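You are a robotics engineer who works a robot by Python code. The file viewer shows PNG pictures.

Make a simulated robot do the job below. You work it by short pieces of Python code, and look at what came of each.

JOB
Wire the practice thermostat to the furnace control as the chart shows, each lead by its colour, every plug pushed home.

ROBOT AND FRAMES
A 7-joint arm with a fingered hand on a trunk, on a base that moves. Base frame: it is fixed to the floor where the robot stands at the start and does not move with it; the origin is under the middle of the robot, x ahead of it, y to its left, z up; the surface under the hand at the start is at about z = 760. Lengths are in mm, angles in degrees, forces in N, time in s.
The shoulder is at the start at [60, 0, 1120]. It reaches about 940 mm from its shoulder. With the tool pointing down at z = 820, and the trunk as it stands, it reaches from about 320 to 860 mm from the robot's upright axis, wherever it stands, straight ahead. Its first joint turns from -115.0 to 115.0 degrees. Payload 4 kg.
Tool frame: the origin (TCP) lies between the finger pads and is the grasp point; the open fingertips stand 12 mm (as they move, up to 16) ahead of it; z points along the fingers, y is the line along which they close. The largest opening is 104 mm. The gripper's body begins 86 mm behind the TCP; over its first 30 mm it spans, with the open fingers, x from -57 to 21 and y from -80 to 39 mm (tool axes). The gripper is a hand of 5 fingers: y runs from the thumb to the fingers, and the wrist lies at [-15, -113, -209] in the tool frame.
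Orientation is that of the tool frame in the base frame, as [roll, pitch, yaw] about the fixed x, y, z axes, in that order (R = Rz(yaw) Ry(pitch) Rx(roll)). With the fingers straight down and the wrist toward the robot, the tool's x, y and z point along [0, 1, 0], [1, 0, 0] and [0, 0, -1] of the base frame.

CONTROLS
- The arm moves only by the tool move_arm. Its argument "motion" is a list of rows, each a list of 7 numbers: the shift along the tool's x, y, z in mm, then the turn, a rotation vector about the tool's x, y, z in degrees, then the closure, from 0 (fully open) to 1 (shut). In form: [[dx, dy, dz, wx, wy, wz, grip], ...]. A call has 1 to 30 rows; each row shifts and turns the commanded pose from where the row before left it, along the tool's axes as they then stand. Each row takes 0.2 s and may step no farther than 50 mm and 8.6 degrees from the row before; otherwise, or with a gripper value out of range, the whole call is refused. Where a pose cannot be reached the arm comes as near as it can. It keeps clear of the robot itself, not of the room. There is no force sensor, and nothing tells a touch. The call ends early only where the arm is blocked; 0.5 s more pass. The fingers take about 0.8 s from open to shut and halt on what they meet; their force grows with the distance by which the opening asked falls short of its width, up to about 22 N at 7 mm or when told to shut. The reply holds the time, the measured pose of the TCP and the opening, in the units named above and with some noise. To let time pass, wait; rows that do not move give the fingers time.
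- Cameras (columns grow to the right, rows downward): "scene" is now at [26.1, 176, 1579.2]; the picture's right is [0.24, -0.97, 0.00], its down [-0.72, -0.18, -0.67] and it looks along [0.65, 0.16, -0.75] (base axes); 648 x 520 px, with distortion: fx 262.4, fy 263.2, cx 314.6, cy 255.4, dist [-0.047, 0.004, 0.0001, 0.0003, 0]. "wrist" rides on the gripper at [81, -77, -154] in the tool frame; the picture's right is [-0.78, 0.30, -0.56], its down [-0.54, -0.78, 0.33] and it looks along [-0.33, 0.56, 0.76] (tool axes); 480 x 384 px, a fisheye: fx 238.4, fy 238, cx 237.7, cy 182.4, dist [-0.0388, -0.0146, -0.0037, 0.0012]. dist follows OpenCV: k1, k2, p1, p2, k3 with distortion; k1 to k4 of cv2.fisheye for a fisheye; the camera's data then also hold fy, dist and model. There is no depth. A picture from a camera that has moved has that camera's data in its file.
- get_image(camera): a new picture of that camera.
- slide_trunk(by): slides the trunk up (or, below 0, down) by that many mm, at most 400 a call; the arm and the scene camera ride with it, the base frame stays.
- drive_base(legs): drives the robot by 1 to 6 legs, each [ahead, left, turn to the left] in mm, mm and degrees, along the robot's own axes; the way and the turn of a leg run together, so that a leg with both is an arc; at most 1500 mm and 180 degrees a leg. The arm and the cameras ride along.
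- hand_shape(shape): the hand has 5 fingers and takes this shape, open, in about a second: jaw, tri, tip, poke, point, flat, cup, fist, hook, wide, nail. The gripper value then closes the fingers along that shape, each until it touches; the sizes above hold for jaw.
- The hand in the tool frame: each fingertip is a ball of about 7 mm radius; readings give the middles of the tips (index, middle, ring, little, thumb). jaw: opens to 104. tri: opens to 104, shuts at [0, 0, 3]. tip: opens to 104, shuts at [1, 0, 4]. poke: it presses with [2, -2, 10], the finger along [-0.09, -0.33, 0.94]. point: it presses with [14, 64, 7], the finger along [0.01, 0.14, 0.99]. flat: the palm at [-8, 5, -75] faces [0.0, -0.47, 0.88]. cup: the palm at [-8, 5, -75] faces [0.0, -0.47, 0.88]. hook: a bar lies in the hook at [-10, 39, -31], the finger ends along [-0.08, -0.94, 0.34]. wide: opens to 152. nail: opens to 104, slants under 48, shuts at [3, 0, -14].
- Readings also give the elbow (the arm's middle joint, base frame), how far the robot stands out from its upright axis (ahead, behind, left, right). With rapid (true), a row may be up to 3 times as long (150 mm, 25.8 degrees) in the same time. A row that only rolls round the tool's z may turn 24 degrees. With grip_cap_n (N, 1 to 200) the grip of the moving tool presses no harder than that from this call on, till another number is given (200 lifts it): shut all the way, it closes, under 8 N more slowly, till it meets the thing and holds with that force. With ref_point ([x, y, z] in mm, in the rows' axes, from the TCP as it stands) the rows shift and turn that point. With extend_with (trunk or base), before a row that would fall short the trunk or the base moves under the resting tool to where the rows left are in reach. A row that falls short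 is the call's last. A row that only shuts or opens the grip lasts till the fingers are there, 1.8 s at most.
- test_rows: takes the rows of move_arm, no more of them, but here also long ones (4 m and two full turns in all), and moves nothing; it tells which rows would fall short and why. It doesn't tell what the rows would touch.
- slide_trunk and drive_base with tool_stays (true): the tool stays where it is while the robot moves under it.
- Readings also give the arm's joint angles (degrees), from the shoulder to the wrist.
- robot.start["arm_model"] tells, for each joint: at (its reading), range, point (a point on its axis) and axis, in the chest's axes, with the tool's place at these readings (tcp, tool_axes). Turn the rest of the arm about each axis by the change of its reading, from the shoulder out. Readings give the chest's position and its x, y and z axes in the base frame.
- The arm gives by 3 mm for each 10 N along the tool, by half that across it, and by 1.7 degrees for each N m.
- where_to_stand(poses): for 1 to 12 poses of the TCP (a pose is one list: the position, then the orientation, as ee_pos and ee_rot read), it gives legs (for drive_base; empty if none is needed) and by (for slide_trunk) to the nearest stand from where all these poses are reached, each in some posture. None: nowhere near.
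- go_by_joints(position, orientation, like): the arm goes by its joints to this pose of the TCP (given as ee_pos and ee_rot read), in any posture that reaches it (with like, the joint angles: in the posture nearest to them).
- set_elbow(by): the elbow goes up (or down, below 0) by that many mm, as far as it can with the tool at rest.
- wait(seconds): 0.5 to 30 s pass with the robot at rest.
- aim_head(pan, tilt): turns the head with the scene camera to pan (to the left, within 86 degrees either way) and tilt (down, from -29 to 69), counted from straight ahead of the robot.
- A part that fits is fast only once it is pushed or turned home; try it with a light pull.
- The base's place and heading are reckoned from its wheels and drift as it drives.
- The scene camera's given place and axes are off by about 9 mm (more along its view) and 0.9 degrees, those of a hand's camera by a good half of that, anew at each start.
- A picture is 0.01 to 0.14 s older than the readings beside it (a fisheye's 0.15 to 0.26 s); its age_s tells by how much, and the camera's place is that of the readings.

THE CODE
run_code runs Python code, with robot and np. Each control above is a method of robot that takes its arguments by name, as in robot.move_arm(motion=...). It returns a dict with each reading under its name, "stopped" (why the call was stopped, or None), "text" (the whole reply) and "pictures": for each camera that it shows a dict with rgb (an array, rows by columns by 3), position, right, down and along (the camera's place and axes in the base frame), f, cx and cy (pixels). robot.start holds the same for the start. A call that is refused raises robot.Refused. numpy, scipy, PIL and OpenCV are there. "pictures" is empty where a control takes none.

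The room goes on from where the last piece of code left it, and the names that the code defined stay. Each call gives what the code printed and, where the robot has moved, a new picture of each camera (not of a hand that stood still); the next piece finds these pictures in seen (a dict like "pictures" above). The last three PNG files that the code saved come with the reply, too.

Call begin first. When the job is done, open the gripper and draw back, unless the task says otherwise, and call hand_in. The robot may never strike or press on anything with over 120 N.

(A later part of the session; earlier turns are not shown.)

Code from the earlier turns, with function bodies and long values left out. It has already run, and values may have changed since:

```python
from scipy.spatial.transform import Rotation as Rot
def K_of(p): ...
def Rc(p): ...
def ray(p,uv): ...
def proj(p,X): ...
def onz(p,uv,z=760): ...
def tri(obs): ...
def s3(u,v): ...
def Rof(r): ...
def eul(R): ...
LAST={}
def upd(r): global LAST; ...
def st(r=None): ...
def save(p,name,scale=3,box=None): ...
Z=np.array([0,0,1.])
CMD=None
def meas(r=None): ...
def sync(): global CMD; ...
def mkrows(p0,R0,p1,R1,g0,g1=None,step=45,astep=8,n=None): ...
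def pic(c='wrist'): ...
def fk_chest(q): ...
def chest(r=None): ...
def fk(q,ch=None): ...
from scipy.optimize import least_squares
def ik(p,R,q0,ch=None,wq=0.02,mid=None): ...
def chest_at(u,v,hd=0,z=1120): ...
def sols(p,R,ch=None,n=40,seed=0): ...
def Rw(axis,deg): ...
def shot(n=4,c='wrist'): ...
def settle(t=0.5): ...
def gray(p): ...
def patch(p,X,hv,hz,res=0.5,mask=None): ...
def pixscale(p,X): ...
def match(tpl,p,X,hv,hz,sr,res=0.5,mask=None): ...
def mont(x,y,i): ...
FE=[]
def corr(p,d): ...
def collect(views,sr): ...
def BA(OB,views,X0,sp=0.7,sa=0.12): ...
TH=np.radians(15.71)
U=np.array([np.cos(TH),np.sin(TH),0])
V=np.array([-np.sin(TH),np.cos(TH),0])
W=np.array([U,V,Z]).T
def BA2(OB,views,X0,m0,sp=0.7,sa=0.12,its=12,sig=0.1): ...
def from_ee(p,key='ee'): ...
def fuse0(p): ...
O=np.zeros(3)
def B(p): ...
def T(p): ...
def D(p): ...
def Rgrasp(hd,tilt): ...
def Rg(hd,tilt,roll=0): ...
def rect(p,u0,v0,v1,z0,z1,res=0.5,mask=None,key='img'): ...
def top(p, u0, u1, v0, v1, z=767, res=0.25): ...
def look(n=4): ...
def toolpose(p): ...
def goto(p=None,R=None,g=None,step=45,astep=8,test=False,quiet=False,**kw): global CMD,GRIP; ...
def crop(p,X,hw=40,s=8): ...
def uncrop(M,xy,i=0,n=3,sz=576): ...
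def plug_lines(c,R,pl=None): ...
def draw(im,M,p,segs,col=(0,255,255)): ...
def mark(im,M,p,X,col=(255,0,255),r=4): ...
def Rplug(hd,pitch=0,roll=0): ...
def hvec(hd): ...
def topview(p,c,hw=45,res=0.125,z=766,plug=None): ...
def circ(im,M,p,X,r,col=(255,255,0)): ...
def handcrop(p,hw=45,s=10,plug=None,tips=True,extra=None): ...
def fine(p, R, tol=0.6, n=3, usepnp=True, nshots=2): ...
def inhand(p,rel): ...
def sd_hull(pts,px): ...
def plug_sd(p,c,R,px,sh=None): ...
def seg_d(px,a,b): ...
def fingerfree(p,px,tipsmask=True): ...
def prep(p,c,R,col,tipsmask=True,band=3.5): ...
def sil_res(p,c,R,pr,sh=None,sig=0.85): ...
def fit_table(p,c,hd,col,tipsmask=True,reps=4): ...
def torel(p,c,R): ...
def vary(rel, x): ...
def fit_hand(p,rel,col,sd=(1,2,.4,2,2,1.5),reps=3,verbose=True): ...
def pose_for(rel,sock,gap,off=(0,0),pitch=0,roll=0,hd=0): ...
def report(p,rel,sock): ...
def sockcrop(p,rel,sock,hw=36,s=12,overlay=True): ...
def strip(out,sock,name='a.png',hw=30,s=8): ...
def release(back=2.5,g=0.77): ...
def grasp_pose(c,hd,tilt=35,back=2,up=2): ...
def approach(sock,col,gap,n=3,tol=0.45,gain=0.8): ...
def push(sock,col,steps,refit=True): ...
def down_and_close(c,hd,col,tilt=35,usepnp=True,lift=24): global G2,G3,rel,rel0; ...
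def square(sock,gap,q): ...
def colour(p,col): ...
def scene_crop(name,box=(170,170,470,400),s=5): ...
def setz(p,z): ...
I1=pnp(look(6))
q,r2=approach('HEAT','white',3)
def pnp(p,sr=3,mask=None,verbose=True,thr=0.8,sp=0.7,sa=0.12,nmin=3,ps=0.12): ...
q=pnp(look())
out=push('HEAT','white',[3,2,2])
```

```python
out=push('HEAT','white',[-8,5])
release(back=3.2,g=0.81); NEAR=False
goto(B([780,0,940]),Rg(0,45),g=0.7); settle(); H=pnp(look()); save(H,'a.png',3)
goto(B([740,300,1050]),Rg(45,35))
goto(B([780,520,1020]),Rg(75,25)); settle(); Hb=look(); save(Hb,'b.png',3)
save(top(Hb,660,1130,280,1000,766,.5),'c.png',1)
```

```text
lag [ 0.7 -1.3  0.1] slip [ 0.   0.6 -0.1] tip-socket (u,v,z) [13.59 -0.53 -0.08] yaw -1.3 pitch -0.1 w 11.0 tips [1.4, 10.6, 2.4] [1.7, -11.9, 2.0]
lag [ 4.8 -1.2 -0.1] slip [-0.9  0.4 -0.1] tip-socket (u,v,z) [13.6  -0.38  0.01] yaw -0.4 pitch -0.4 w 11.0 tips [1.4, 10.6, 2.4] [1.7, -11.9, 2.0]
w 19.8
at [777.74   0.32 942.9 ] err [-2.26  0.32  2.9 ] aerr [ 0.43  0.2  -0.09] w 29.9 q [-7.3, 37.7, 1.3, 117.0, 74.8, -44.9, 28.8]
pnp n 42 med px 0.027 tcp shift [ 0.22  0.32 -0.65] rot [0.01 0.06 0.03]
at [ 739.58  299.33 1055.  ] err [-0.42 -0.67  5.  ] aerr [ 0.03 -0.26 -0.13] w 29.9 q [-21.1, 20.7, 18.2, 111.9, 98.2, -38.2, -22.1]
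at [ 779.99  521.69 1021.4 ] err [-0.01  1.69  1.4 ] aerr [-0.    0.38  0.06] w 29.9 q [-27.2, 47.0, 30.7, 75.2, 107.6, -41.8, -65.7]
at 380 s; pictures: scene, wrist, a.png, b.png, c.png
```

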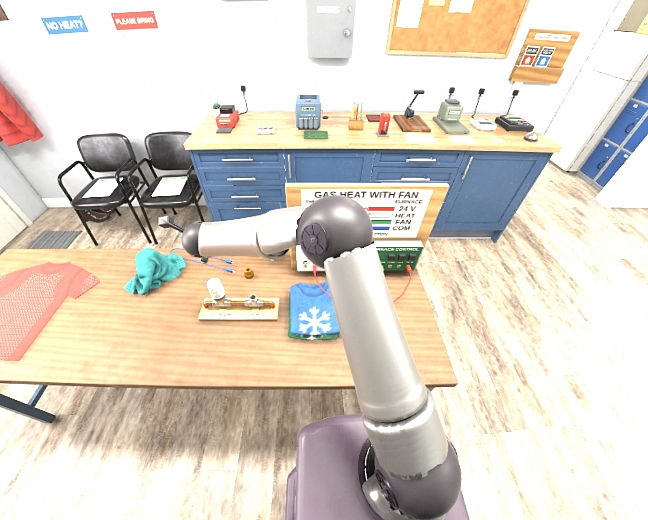

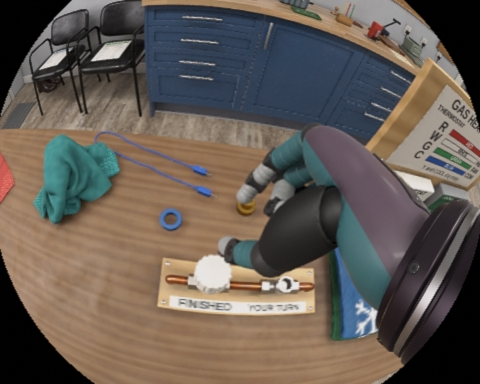

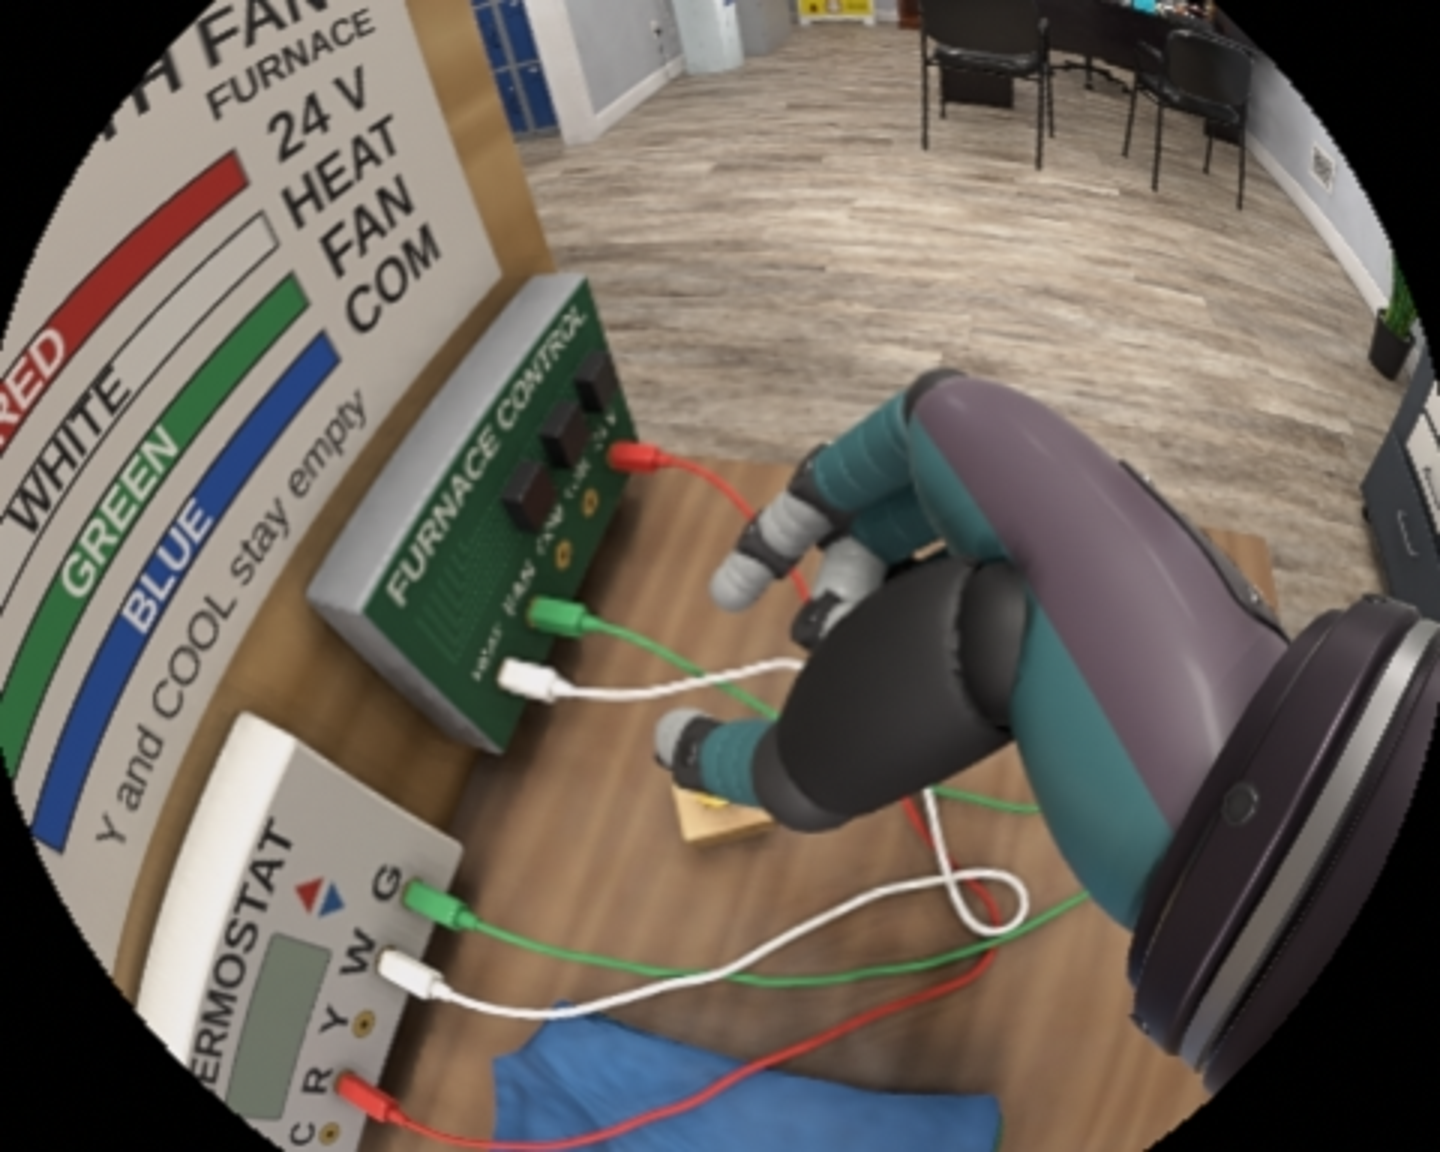

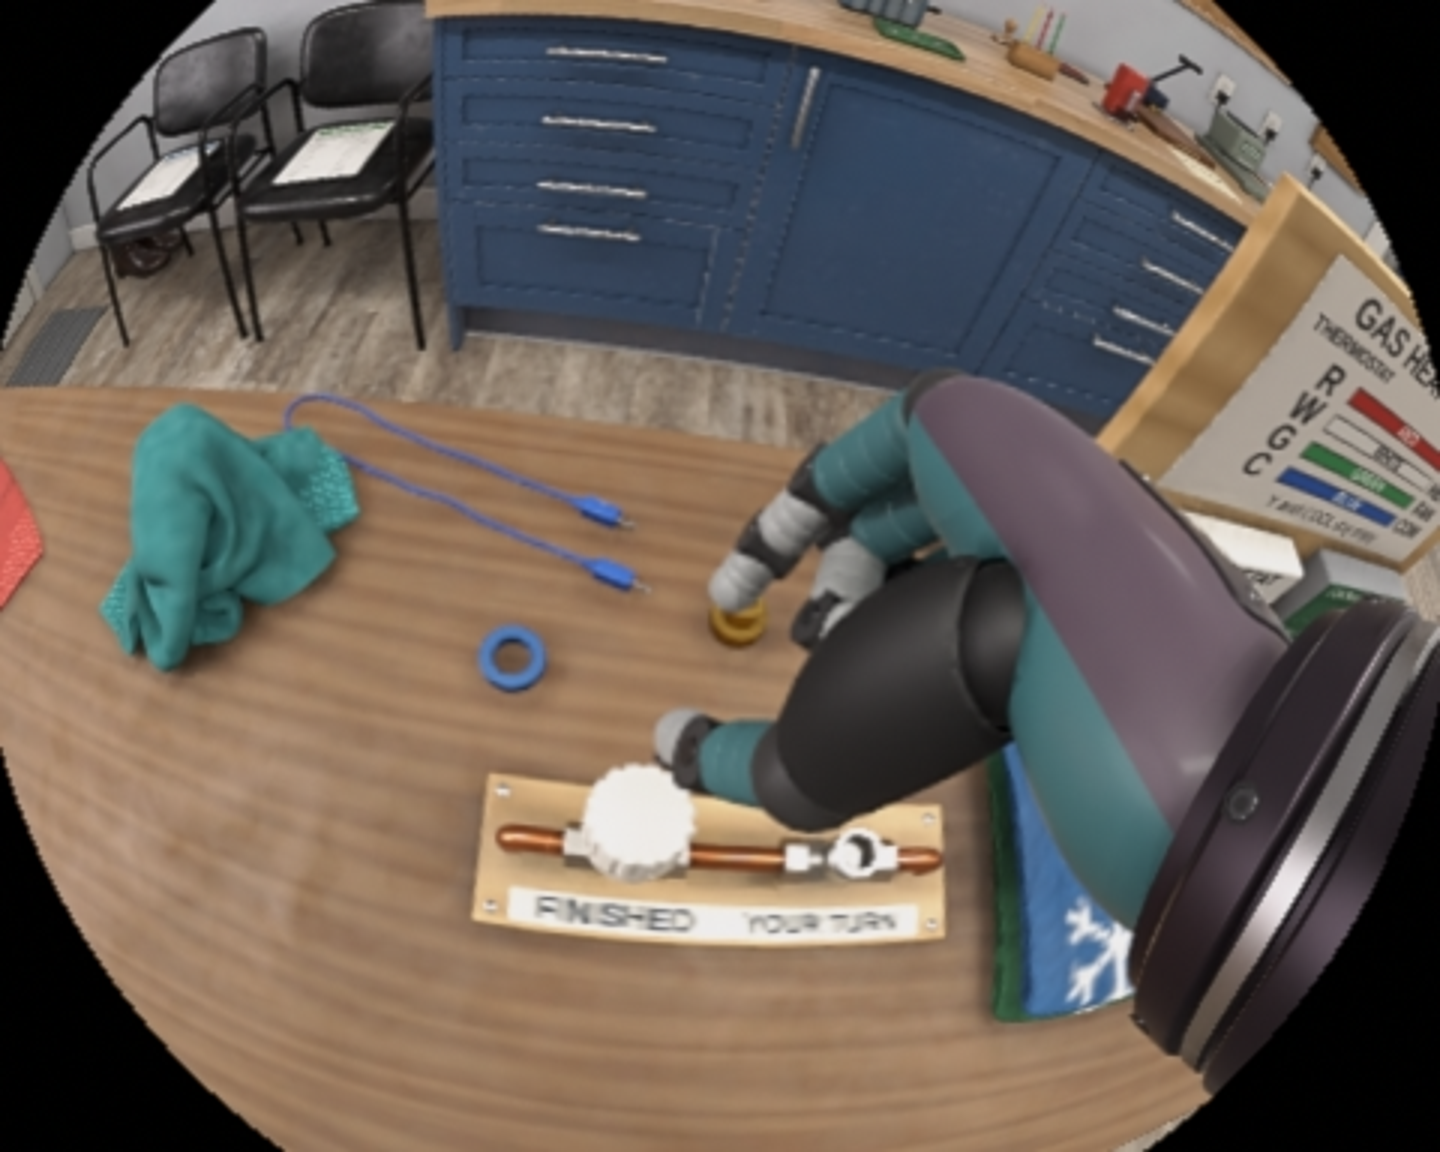

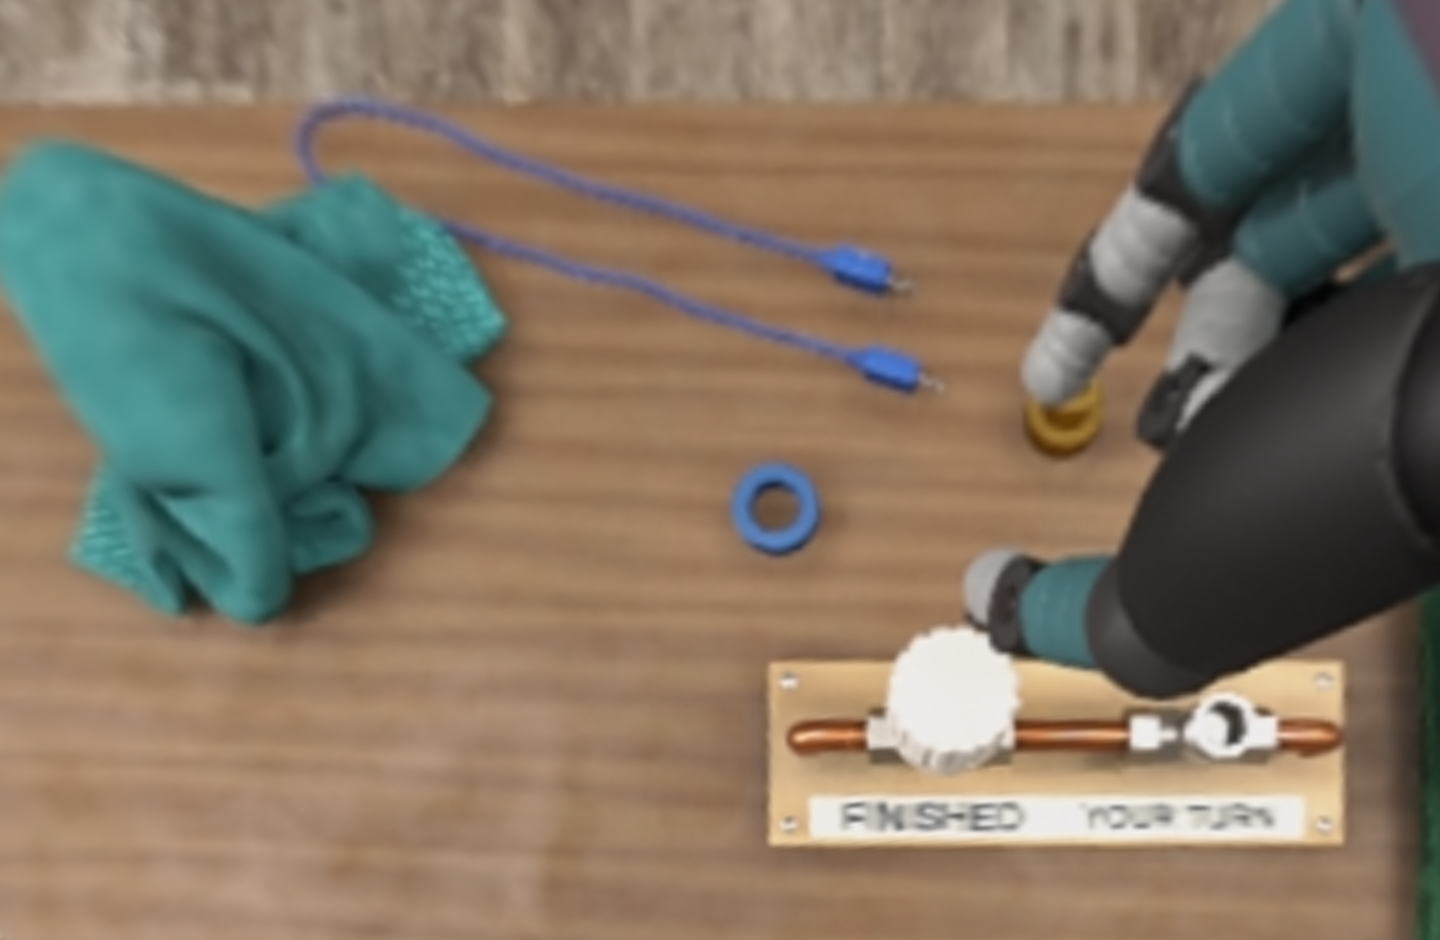

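```python
goto(B([700,200,1080]),Rg(30,40))
print('base',T([*LAST['robot x, y, heading'][:2],0]))
r=upd(robot.drive_base(legs=[[50,260,0]])); sync(); st(); print('base',T([*LAST['robot x, y, heading'][:2],0]))
goto(B([770,180,950]),Rg(0,55)); settle()
def relocate(ps):
    global O,W,TH,U,V
    ds=[]
    for p in ps:
        q=pnp(p,sr=18,sp=20,sa=2,ps=0.3); q=pnp(q,sr=3,sp=20,sa=2,ps=0.25,verbose=False)
        dR=Rc(p)@Rc(q).T; yaw=np.arctan2(dR[1,0],dR[0,0]); ds.append((yaw,toolpose(p)[0],T(toolpose(q)[0])))
        print('tilt',np.degrees(Rot.from_matrix(dR).as_rotvec()))
    TH+=np.mean([d[0] for d in ds]); U=np.array([np.cos(TH),np.sin(TH),0]); V=np.array([-np.sin(TH),np.cos(TH),0]); W=np.array([U,V,Z]).T
    os_=np.array([d[1]-W@d[2] for d in ds]); O=os_.mean(0); print(os_,np.degrees(TH)); O[2]=0
Ra=look(); goto(B([770,60,930]),Rg(0,60)); settle(); Rb=look(); goto(B([780,230,930]),Rg(15,50)); settle(); Rc_=look()
relocate([Ra,Rb,Rc_]); _=pnp(Rc_)
```

```text
at [ 697.27  199.14 1081.9 ] err [-2.73 -0.86  1.9 ] aerr [ 0.15  0.2  -0.32] w 29.9 q [-17.4, 7.3, 16.4, 125.0, 100.7, -41.7, -11.7]
base [199.62  59.68   0.  ]
{'time_s': 384.6, 'ee_pos': [594.0, 647.2, 1082.4], 'ee_rot': [-179.7, -39.9, 45.2], 'width': 29.9, 'joint angles': [-17.4, 7.5, 16.4, 124.8, 100.7, -41.8, -11.8], 'elbow': [245.5, 419.6, 1468.3], 'robot x, y, heading': [150.5, 376.9, 15.6], 'chest position': [152.2, 378.1, 1119.5]}
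base [246.93 322.07   0.  ]
at [767.74 180.46 946.4 ] err [-2.26  0.46 -3.6 ] aerr [ 0.06 -0.    0.07] w 29.9 q [5.8, 37.3, -0.3, 131.5, 40.7, -53.8, 59.3]
at [770.73  58.5  926.  ] err [ 0.73 -1.5  -4.  ] aerr [0.05 0.   0.28] w 29.9 q [23.7, 46.2, -5.6, 124.2, 12.5, -55.9, 72.9]
at [779.69 228.11 926.5 ] err [-0.31 -1.89 -3.5 ] aerr [0.12 0.03 0.24] w 29.9 q [6.2, 38.5, 0.2, 131.6, 26.2, -50.2, 58.2]
pnp n 44 med px 0.025 tcp shift [ 0.86 -3.02  0.62] rot [-0.06 -0.01  0.06]
tilt [-0.08  0.    0.02]
pnp n 54 med px 0.021 tcp shift [ 0.26 -2.49  0.43] rot [0.03 0.06 0.04]
tilt [ 0.01 -0.01  0.08]
pnp n 30 med px 0.026 tcp shift [-0.02 -2.56 -0.45] rot [ 0.05 -0.12  0.07]
tilt [-0.07  0.14 -0.03]
[[-1.48  2.37 -0.62]
 [-0.81  2.   -0.44]
 [-0.48  2.2   0.46]] 15.734747776189446
pnp n 38 med px 0.042 tcp shift [-0.35  0.22 -0.25] rot [ 0.02 -0.06  0.04]
at 391 s; pictures: scene, wrist
```

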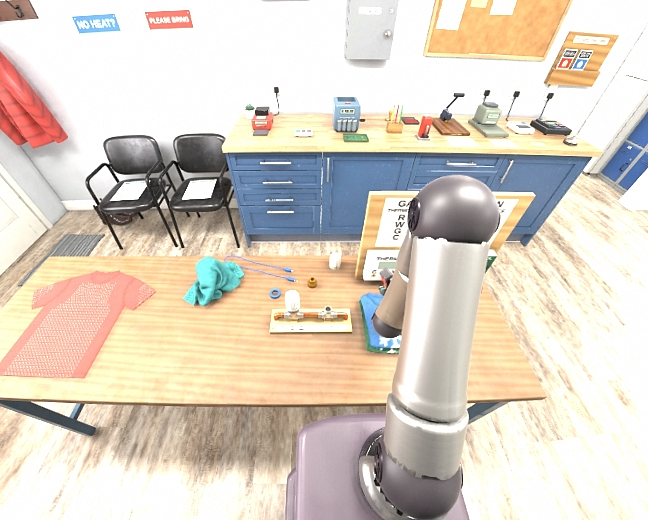

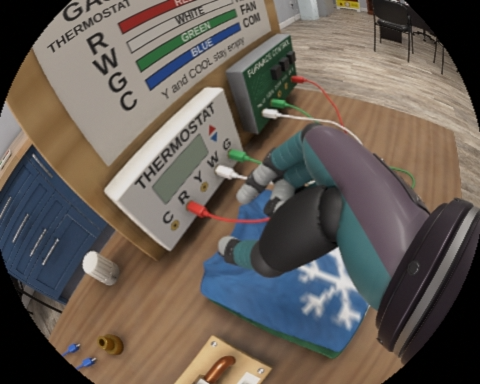

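```python
CMD=(CMD[0]+D([-0.7,-1,-3.5]),CMD[1])
goto(B([760,400,1060]),Rg(50,30))
goto(B([950,700,1000]),Rg(74,5),test=True)
goto(B([930,680,1010]),Rg(74,5)); settle(); Hb=look(); save(Hb,'a.png',3)
save(top(Hb,840,1110,440,900,764,.3),'b.png',1)
```

```text
at [ 759.06  400.06 1060.6 ] err [-0.94  0.06  0.6 ] aerr [ 0.21 -0.06  0.02] w 29.9 q [-23.0, 5.6, -11.2, 126.2, 106.3, -12.5, -49.1]
every row is in reach
fingertips at the last pose, as now bent (base frame): [[746.0, 934.0, 1000.0], [720.0, 921.0, 1050.0], [716.0, 904.0, 1056.0], [715.0, 893.0, 1062.0], [700.0, 935.0, 1001.0]]
at [ 928.22  680.39 1012.8 ] err [-1.78  0.39  2.8 ] aerr [-0.12 -0.07 -0.14] w 29.9 q [-29.6, 54.2, 13.5, 54.2, 132.4, -52.8, -103.9]
at 396 s; pictures: scene, wrist, a.png, b.png
```

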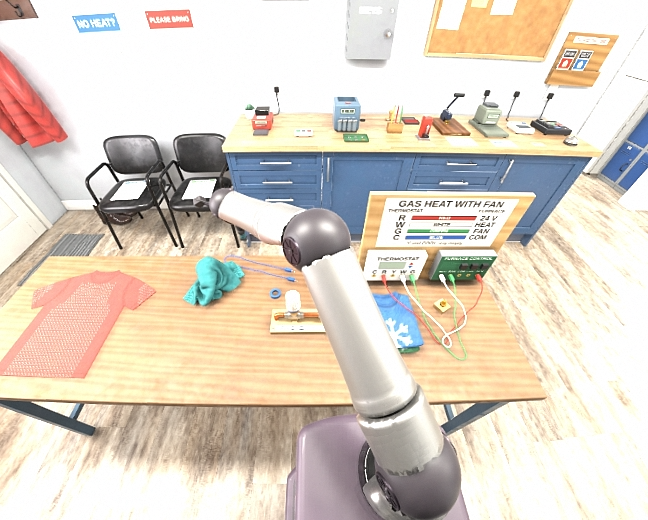

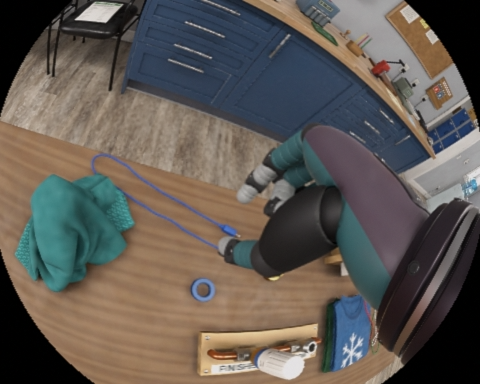

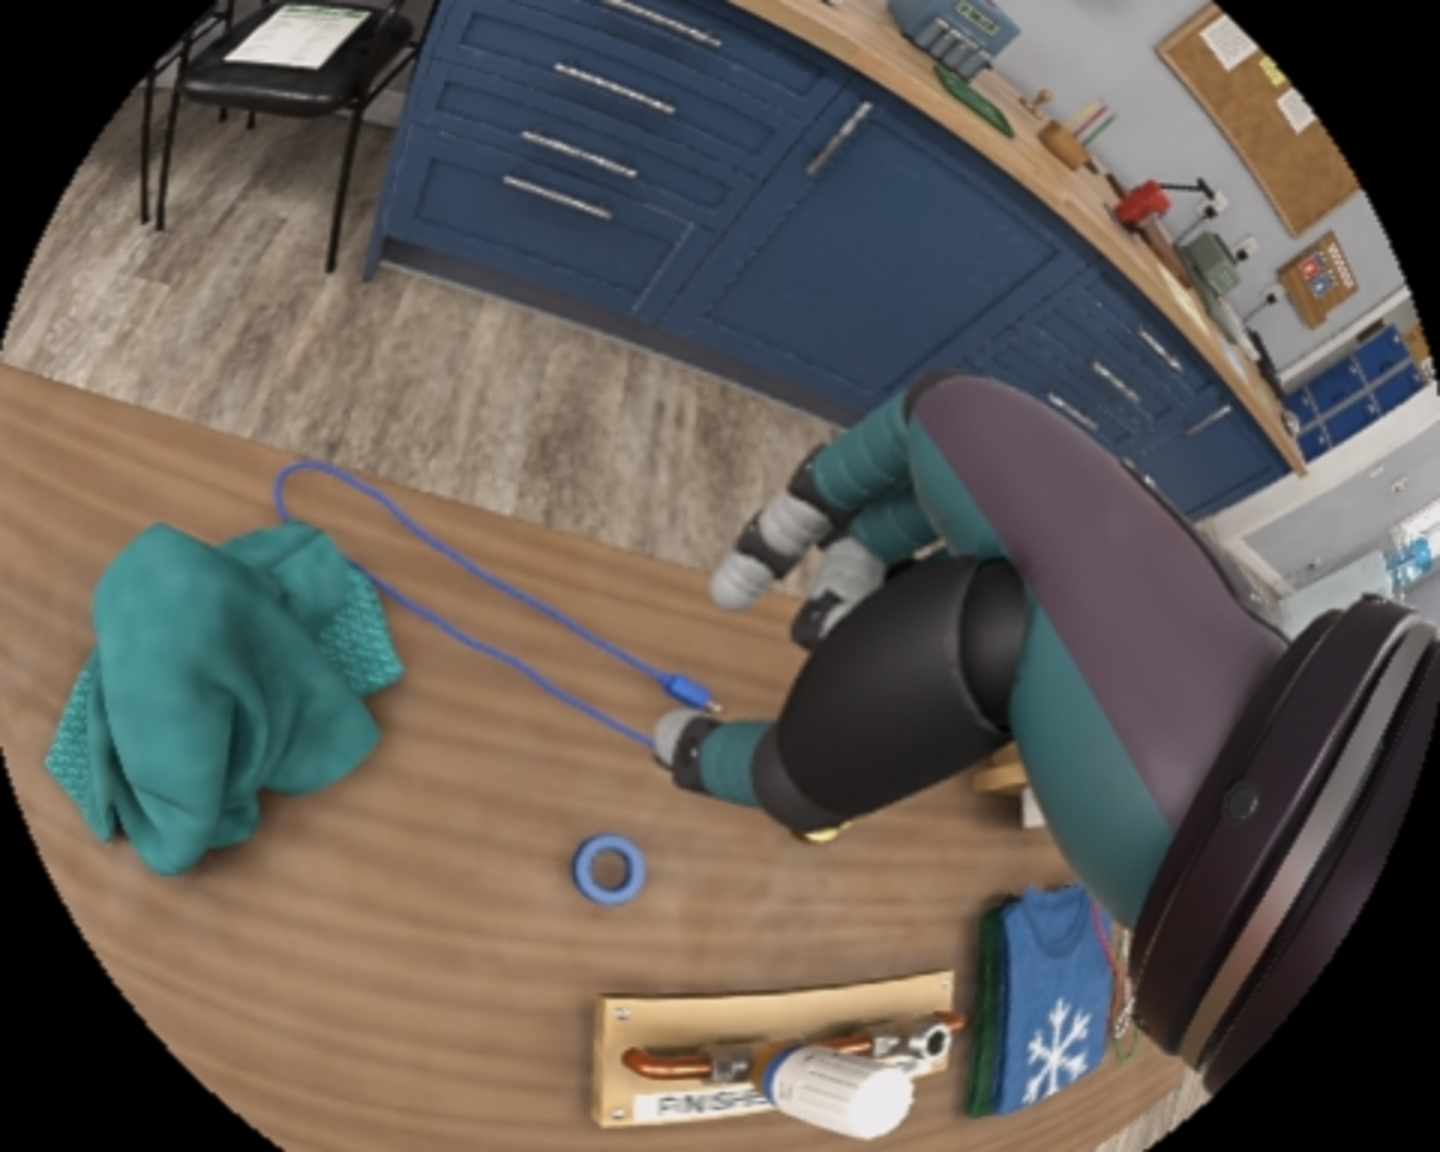

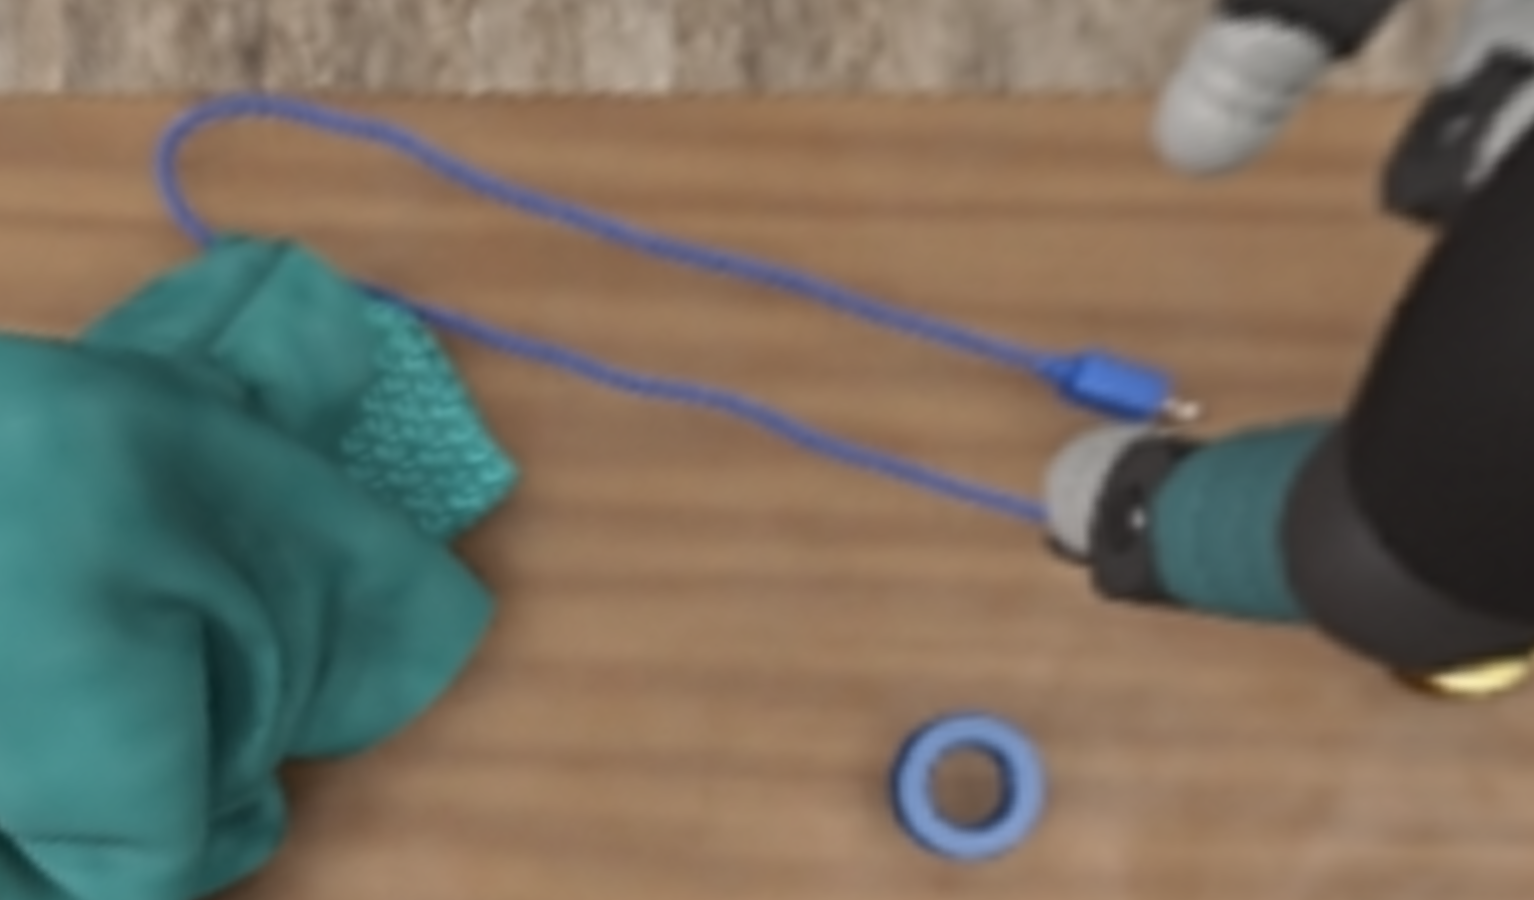

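```python
goto(B([975,560,980]),Rg(74,5))
goto(B([985,535,850]),Rg(73,5),step=25); settle(); H=look()
b2,hb2=fit_table(H,[994,566],-107,'blue',tipsmask=False)
save(H,'a.png',2); save(topview(H,b2,45,.125,plug=(b2,hb2))[0],'b.png',1)
g,R=grasp_pose(b2,hb2+180,tilt=5,back=0,up=2.5); goto(g,R,test=True)
```

```text
at [972.6  559.52 983.1 ] err [-2.4  -0.48  3.1 ] aerr [-0.06 -0.19 -0.25] w 29.9 q [-17.0, 52.4, 13.0, 62.5, 133.0, -41.1, -110.4]
at [986.   534.45 854.6 ] err [ 1.   -0.55  4.6 ] aerr [ 0.35  0.1  -0.22] w 29.9 q [-18.1, 64.7, 6.0, 62.3, 128.0, -29.1, -100.9]
table fit [ 994.91  567.66 -107.48   -0.01] rms 0.06
every row is in reach
fingertips at the last pose, as now bent (base frame): [[825.0, 819.0, 771.0], [799.0, 806.0, 821.0], [795.0, 789.0, 828.0], [793.0, 778.0, 834.0], [779.0, 820.0, 772.0]]
at 400 s; pictures: scene, wrist, a.png, b.png
```

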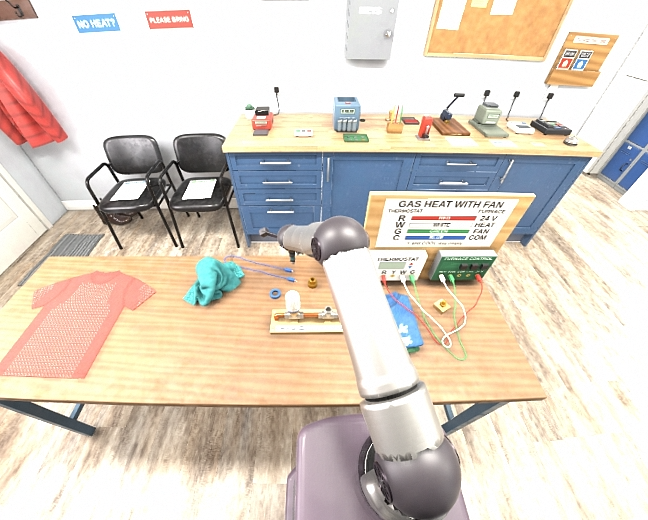

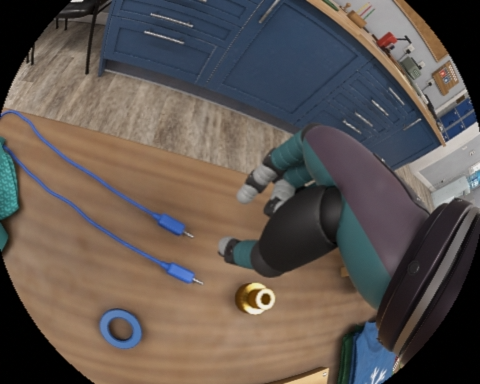

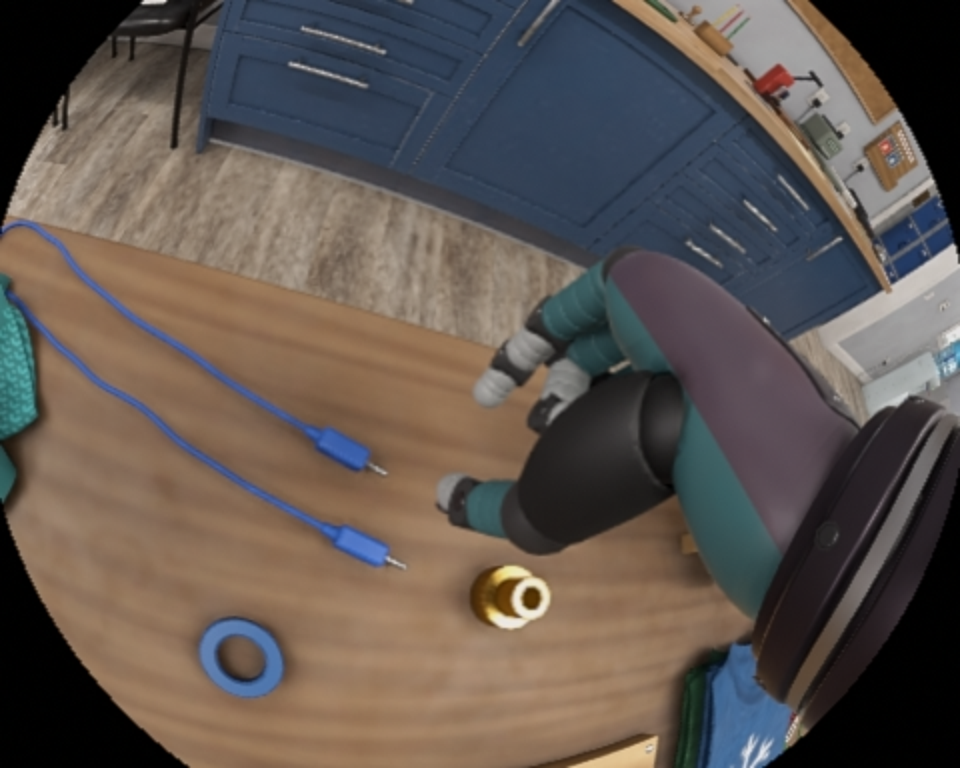

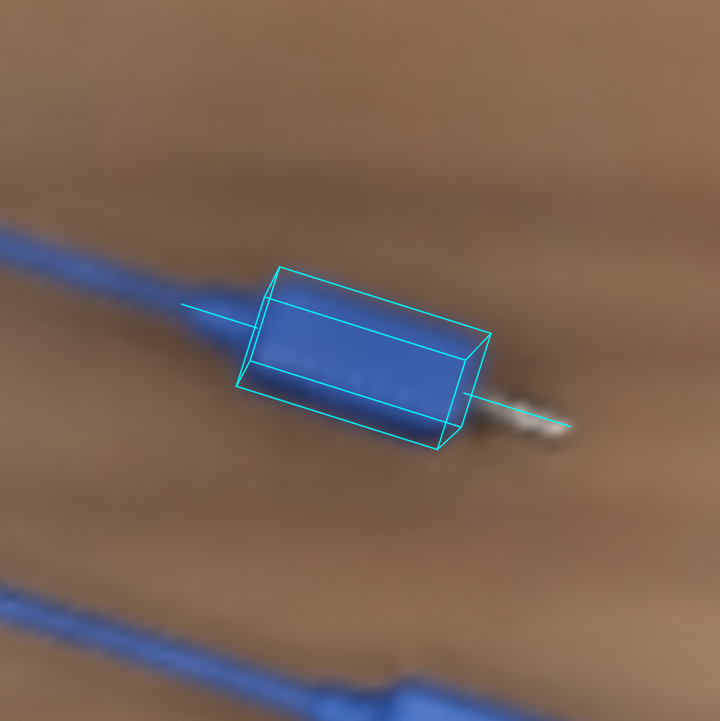

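```python
goto(g+[0,0,25],R,g=0.72,step=20); settle(); q=look(2); e=g+[0,0,25]-toolpose(q)[0]; print(e@W)
goto(CMD[0]+e+[0,0,-17],step=8); settle(); q=look(2); e=g+[0,0,8]-toolpose(q)[0]; print(e@W)
goto(CMD[0]+e*.7+[0,0,-8.8],step=4); settle(); q=look(2); print('down',(toolpose(q)[0]-g)@W)
goto(g=0.86,grip_cap_n=6,quiet=True); goto(g=1.0,grip_cap_n=6,quiet=True); settle()
goto(g=1.0,grip_cap_n=200,quiet=True); settle(1); G2=look(4); print(LAST['fingertips'][0],LAST['fingertips'][4],LAST['width'])
relb=torel(G2,B(b2),Rplug(hb2)); print(relb[0])
goto(CMD[0]+[0,0,60],step=12); settle(); G3=look(4); print(LAST['width'])
save(np.hstack([handcrop(q,45,9,plug=inhand(q,relb))[0] for q in (G2,G3)]),'a.png',1)
```

```text
at [995.96 567.59 800.2 ] err [0.86 0.31 3.21] aerr [ 0.28  0.22 -0.03] w 29.2 q [-20.7, 74.4, 6.6, 51.8, 126.7, -31.2, -98.7]
[-0.25  0.05 -3.72]
at [995.34 568.7  778.9 ] err [0.5  1.37 2.63] aerr [ 0.28  0.22 -0.03] w 29.2 q [-21.9, 76.9, 4.6, 50.3, 127.9, -30.0, -97.9]
[ 0.7  -0.59  0.77]
at [995.87 568.34 772.2 ] err [0.53 1.43 4.2 ] aerr [ 0.25  0.13 -0.34] w 29.3 q [-21.8, 77.9, 4.6, 49.5, 127.6, -29.8, -97.7]
down [ 0.06  0.22 -0.32]
at [995.87 568.34 772.  ] err [0.53 1.43 4.  ] aerr [ 0.25  0.13 -0.34] w 11.7 q [-21.8, 78.0, 4.6, 49.5, 127.6, -29.8, -97.7]
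at [995.72 568.18 771.9 ] err [0.38 1.26 3.9 ] aerr [ 0.25  0.13 -0.34] w 11.6 q [-21.8, 78.0, 4.6, 49.5, 127.6, -29.8, -97.7]
[0.7, 10.9, 2.7] [0.8, -10.6, 2.4] 9.8
[-0.37 -0.29  5.39]
at [994.73 566.9  831.7 ] err [-0.6  -0.02  3.7 ] aerr [ 0.25  0.13 -0.34] w 9.8 q [-20.9, 70.4, 6.2, 54.0, 129.6, -32.6, -101.2]
9.8
at 412 s; pictures: scene, wrist, a.png
```

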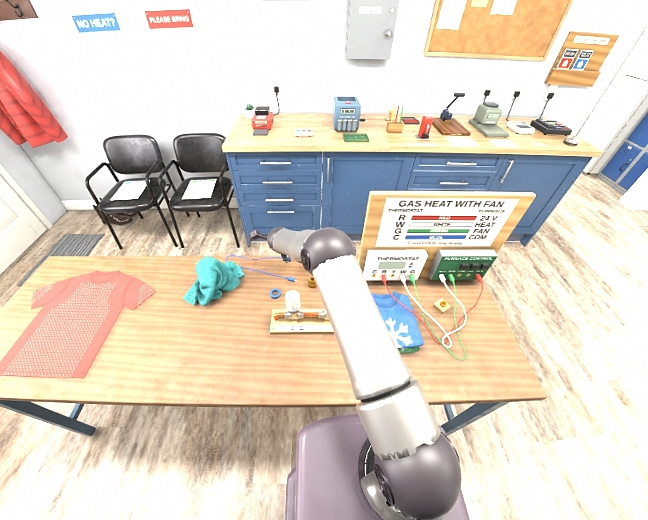

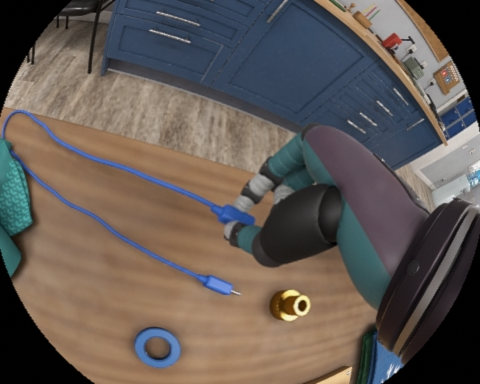

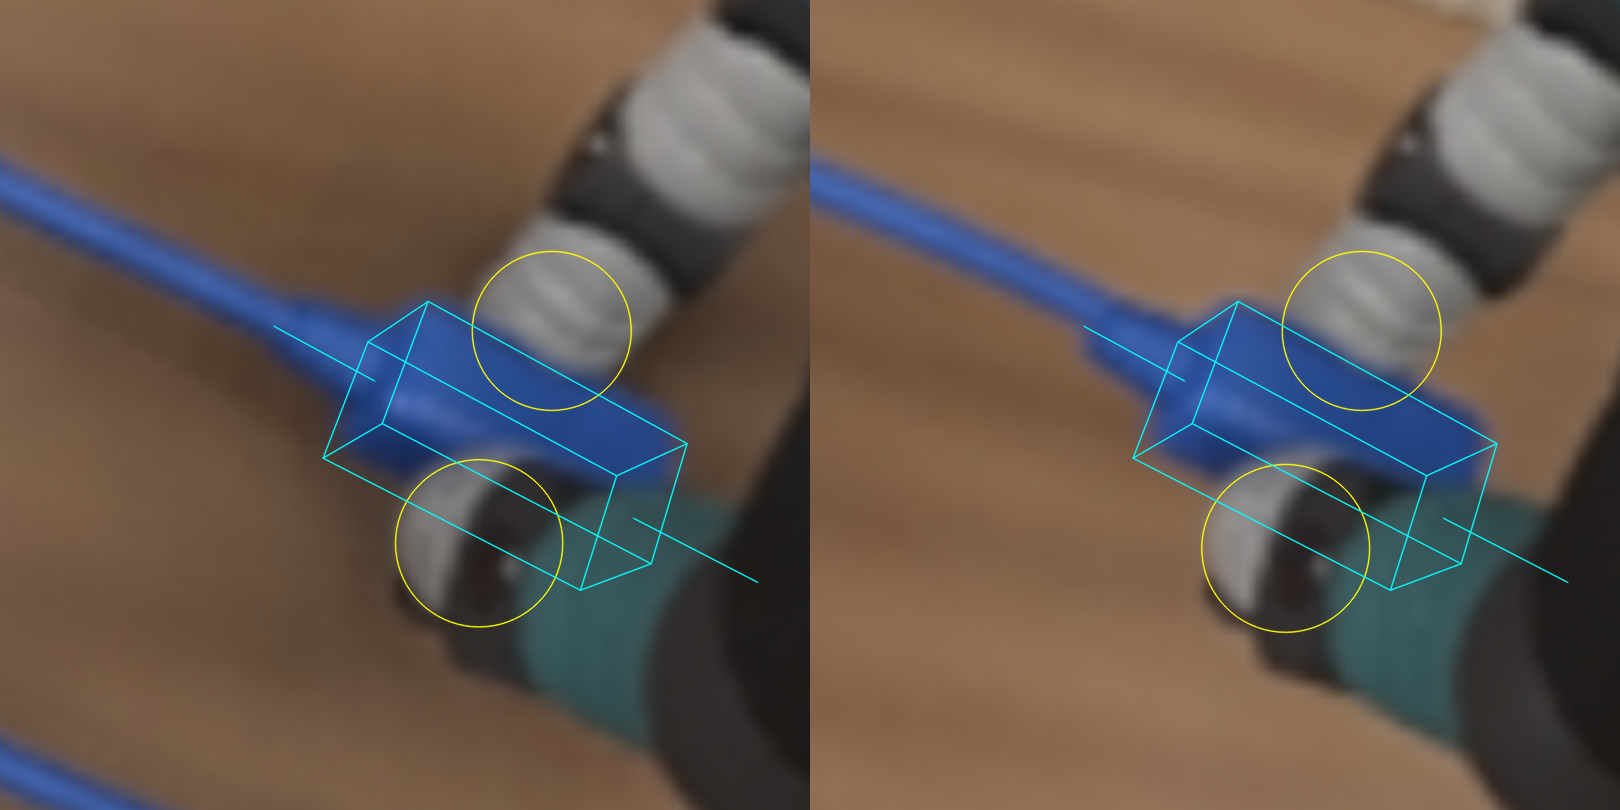

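```python
goto(B([985,560,1000]),step=20); settle(); save(look(2),'a.png',2)
goto(B([955,545,1130]),step=20); settle(); save(look(2),'b.png',2)
scene_crop('c.png',(150,200,400,380),5)
```

```text
at [ 986.32  559.91 1004.1 ] err [ 1.32 -0.09  4.1 ] aerr [ 0.25  0.13 -0.34] w 9.8 q [-16.2, 53.4, 15.1, 57.1, 134.2, -45.8, -112.8]
at [ 953.98  544.3  1133.2 ] err [-1.02 -0.7   3.2 ] aerr [ 0.25  0.13 -0.34] w 9.9 q [-13.2, 41.5, 20.0, 57.0, 138.7, -56.9, -120.6]
at 418 s; pictures: scene, wrist, a.png, b.png, c.png
```

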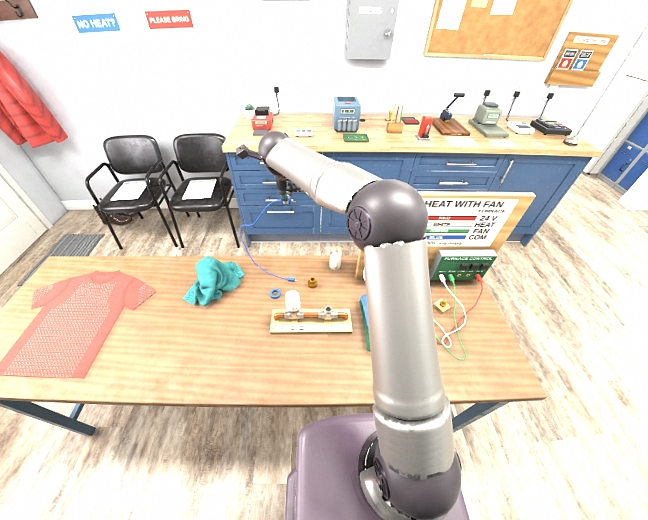

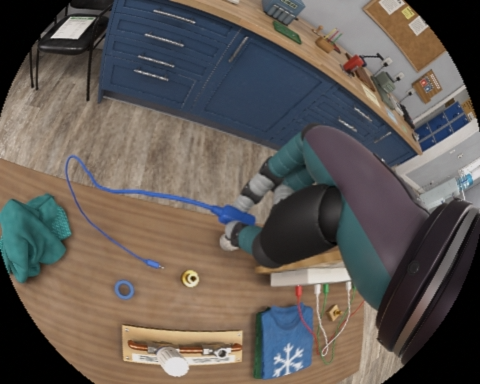

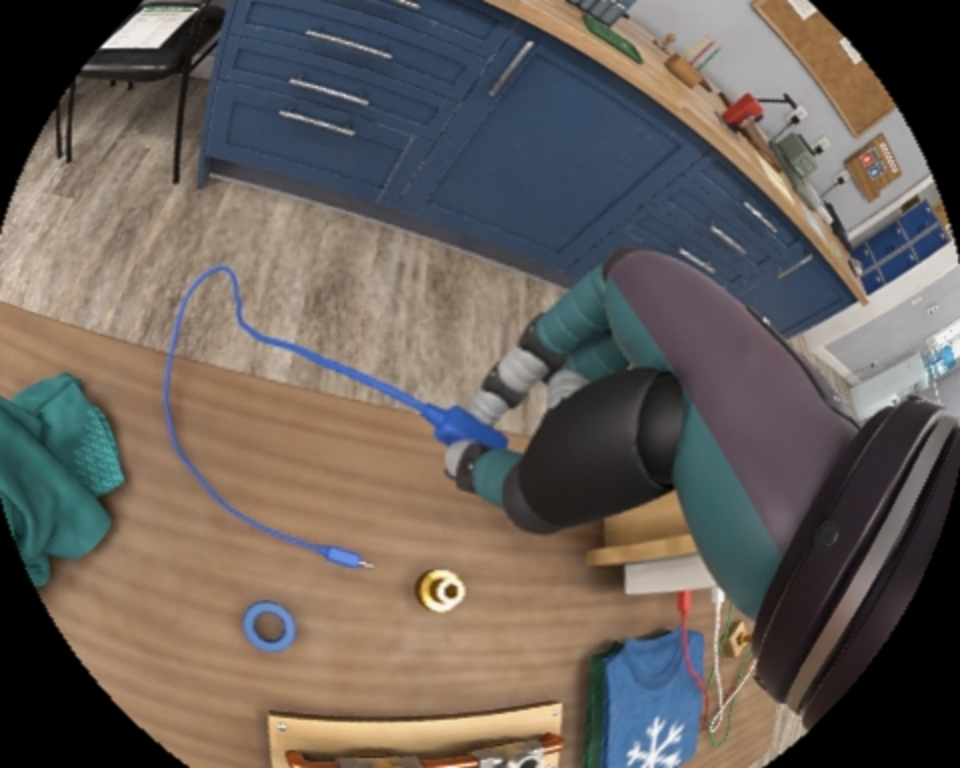

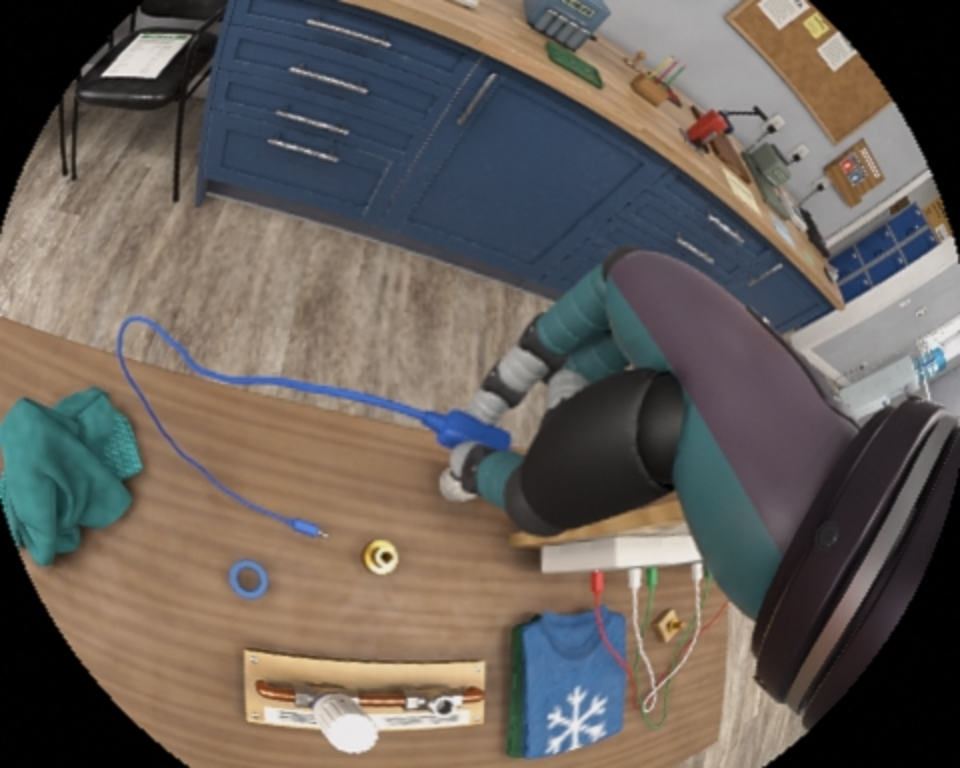

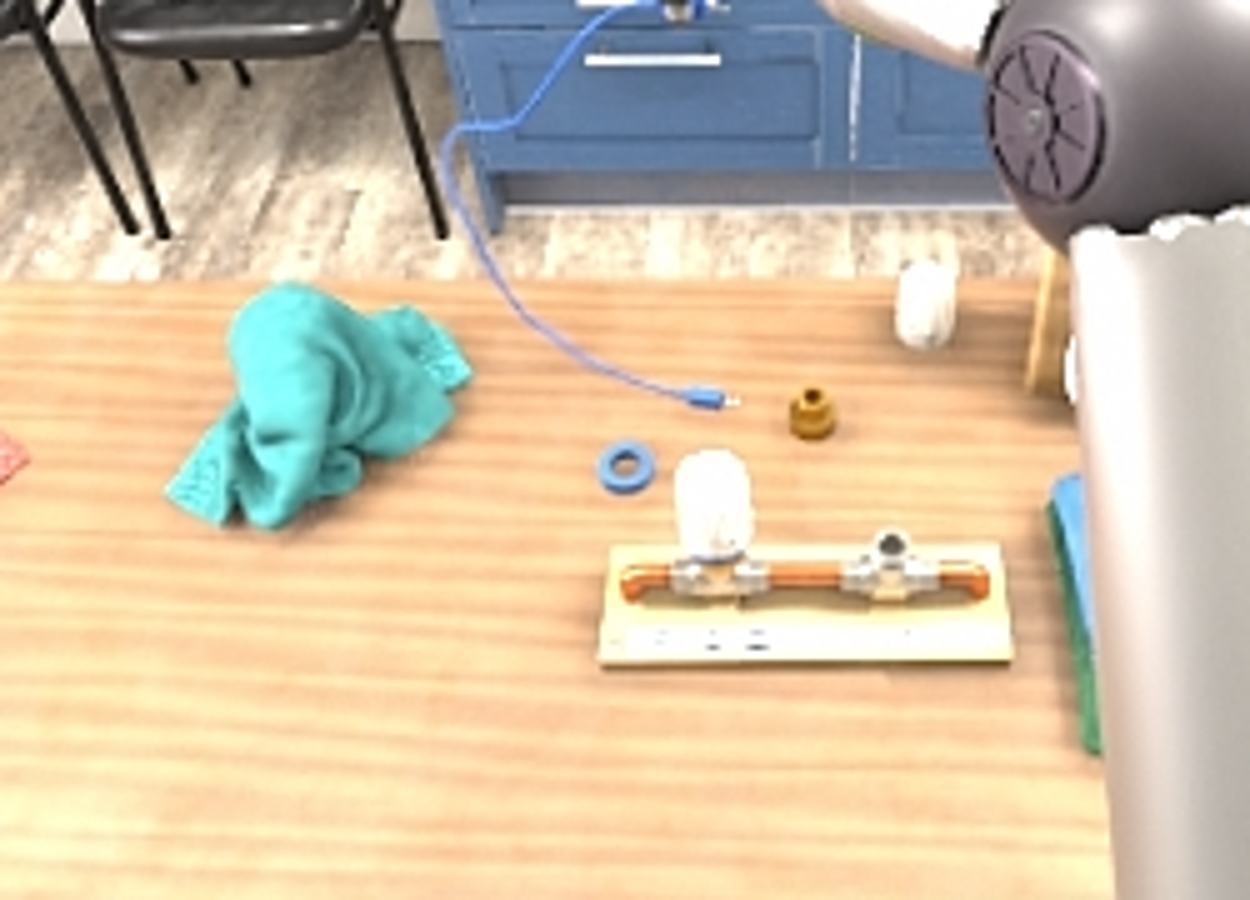

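```python
def trunk(by,**kw):
    global CMD
    z0=LAST['chest position'][2]; r=upd(robot.slide_trunk(by=by,**kw)); 
    if not kw.get('tool_stays'): CMD=(CMD[0]+[0,0,by],CMD[1])
    print('trunk',r['chest position'][2]-z0,'err',(meas()[0]-CMD[0])@W,r['trunk travel left (down, up)'])
goto(B([945,560,1140]),step=10)
trunk(100); settle(); save(look(2),'a.png',2)
trunk(90); settle(1); save(look(2),'b.png',2)
```

```text
at [ 945.81  561.77 1144.6 ] err [0.81 1.77 4.6 ] aerr [ 0.25  0.13 -0.34] w 9.8 q [-15.8, 40.5, 18.2, 56.5, 140.0, -58.3, -120.1]
trunk 99.0 err [1.25 0.4  2.3 ] [-801.0, 189.0]
trunk 91.0 err [1.02 0.67 3.2 ] [-891.0, 99.0]
at 427 s; pictures: scene, wrist, a.png, b.png
```

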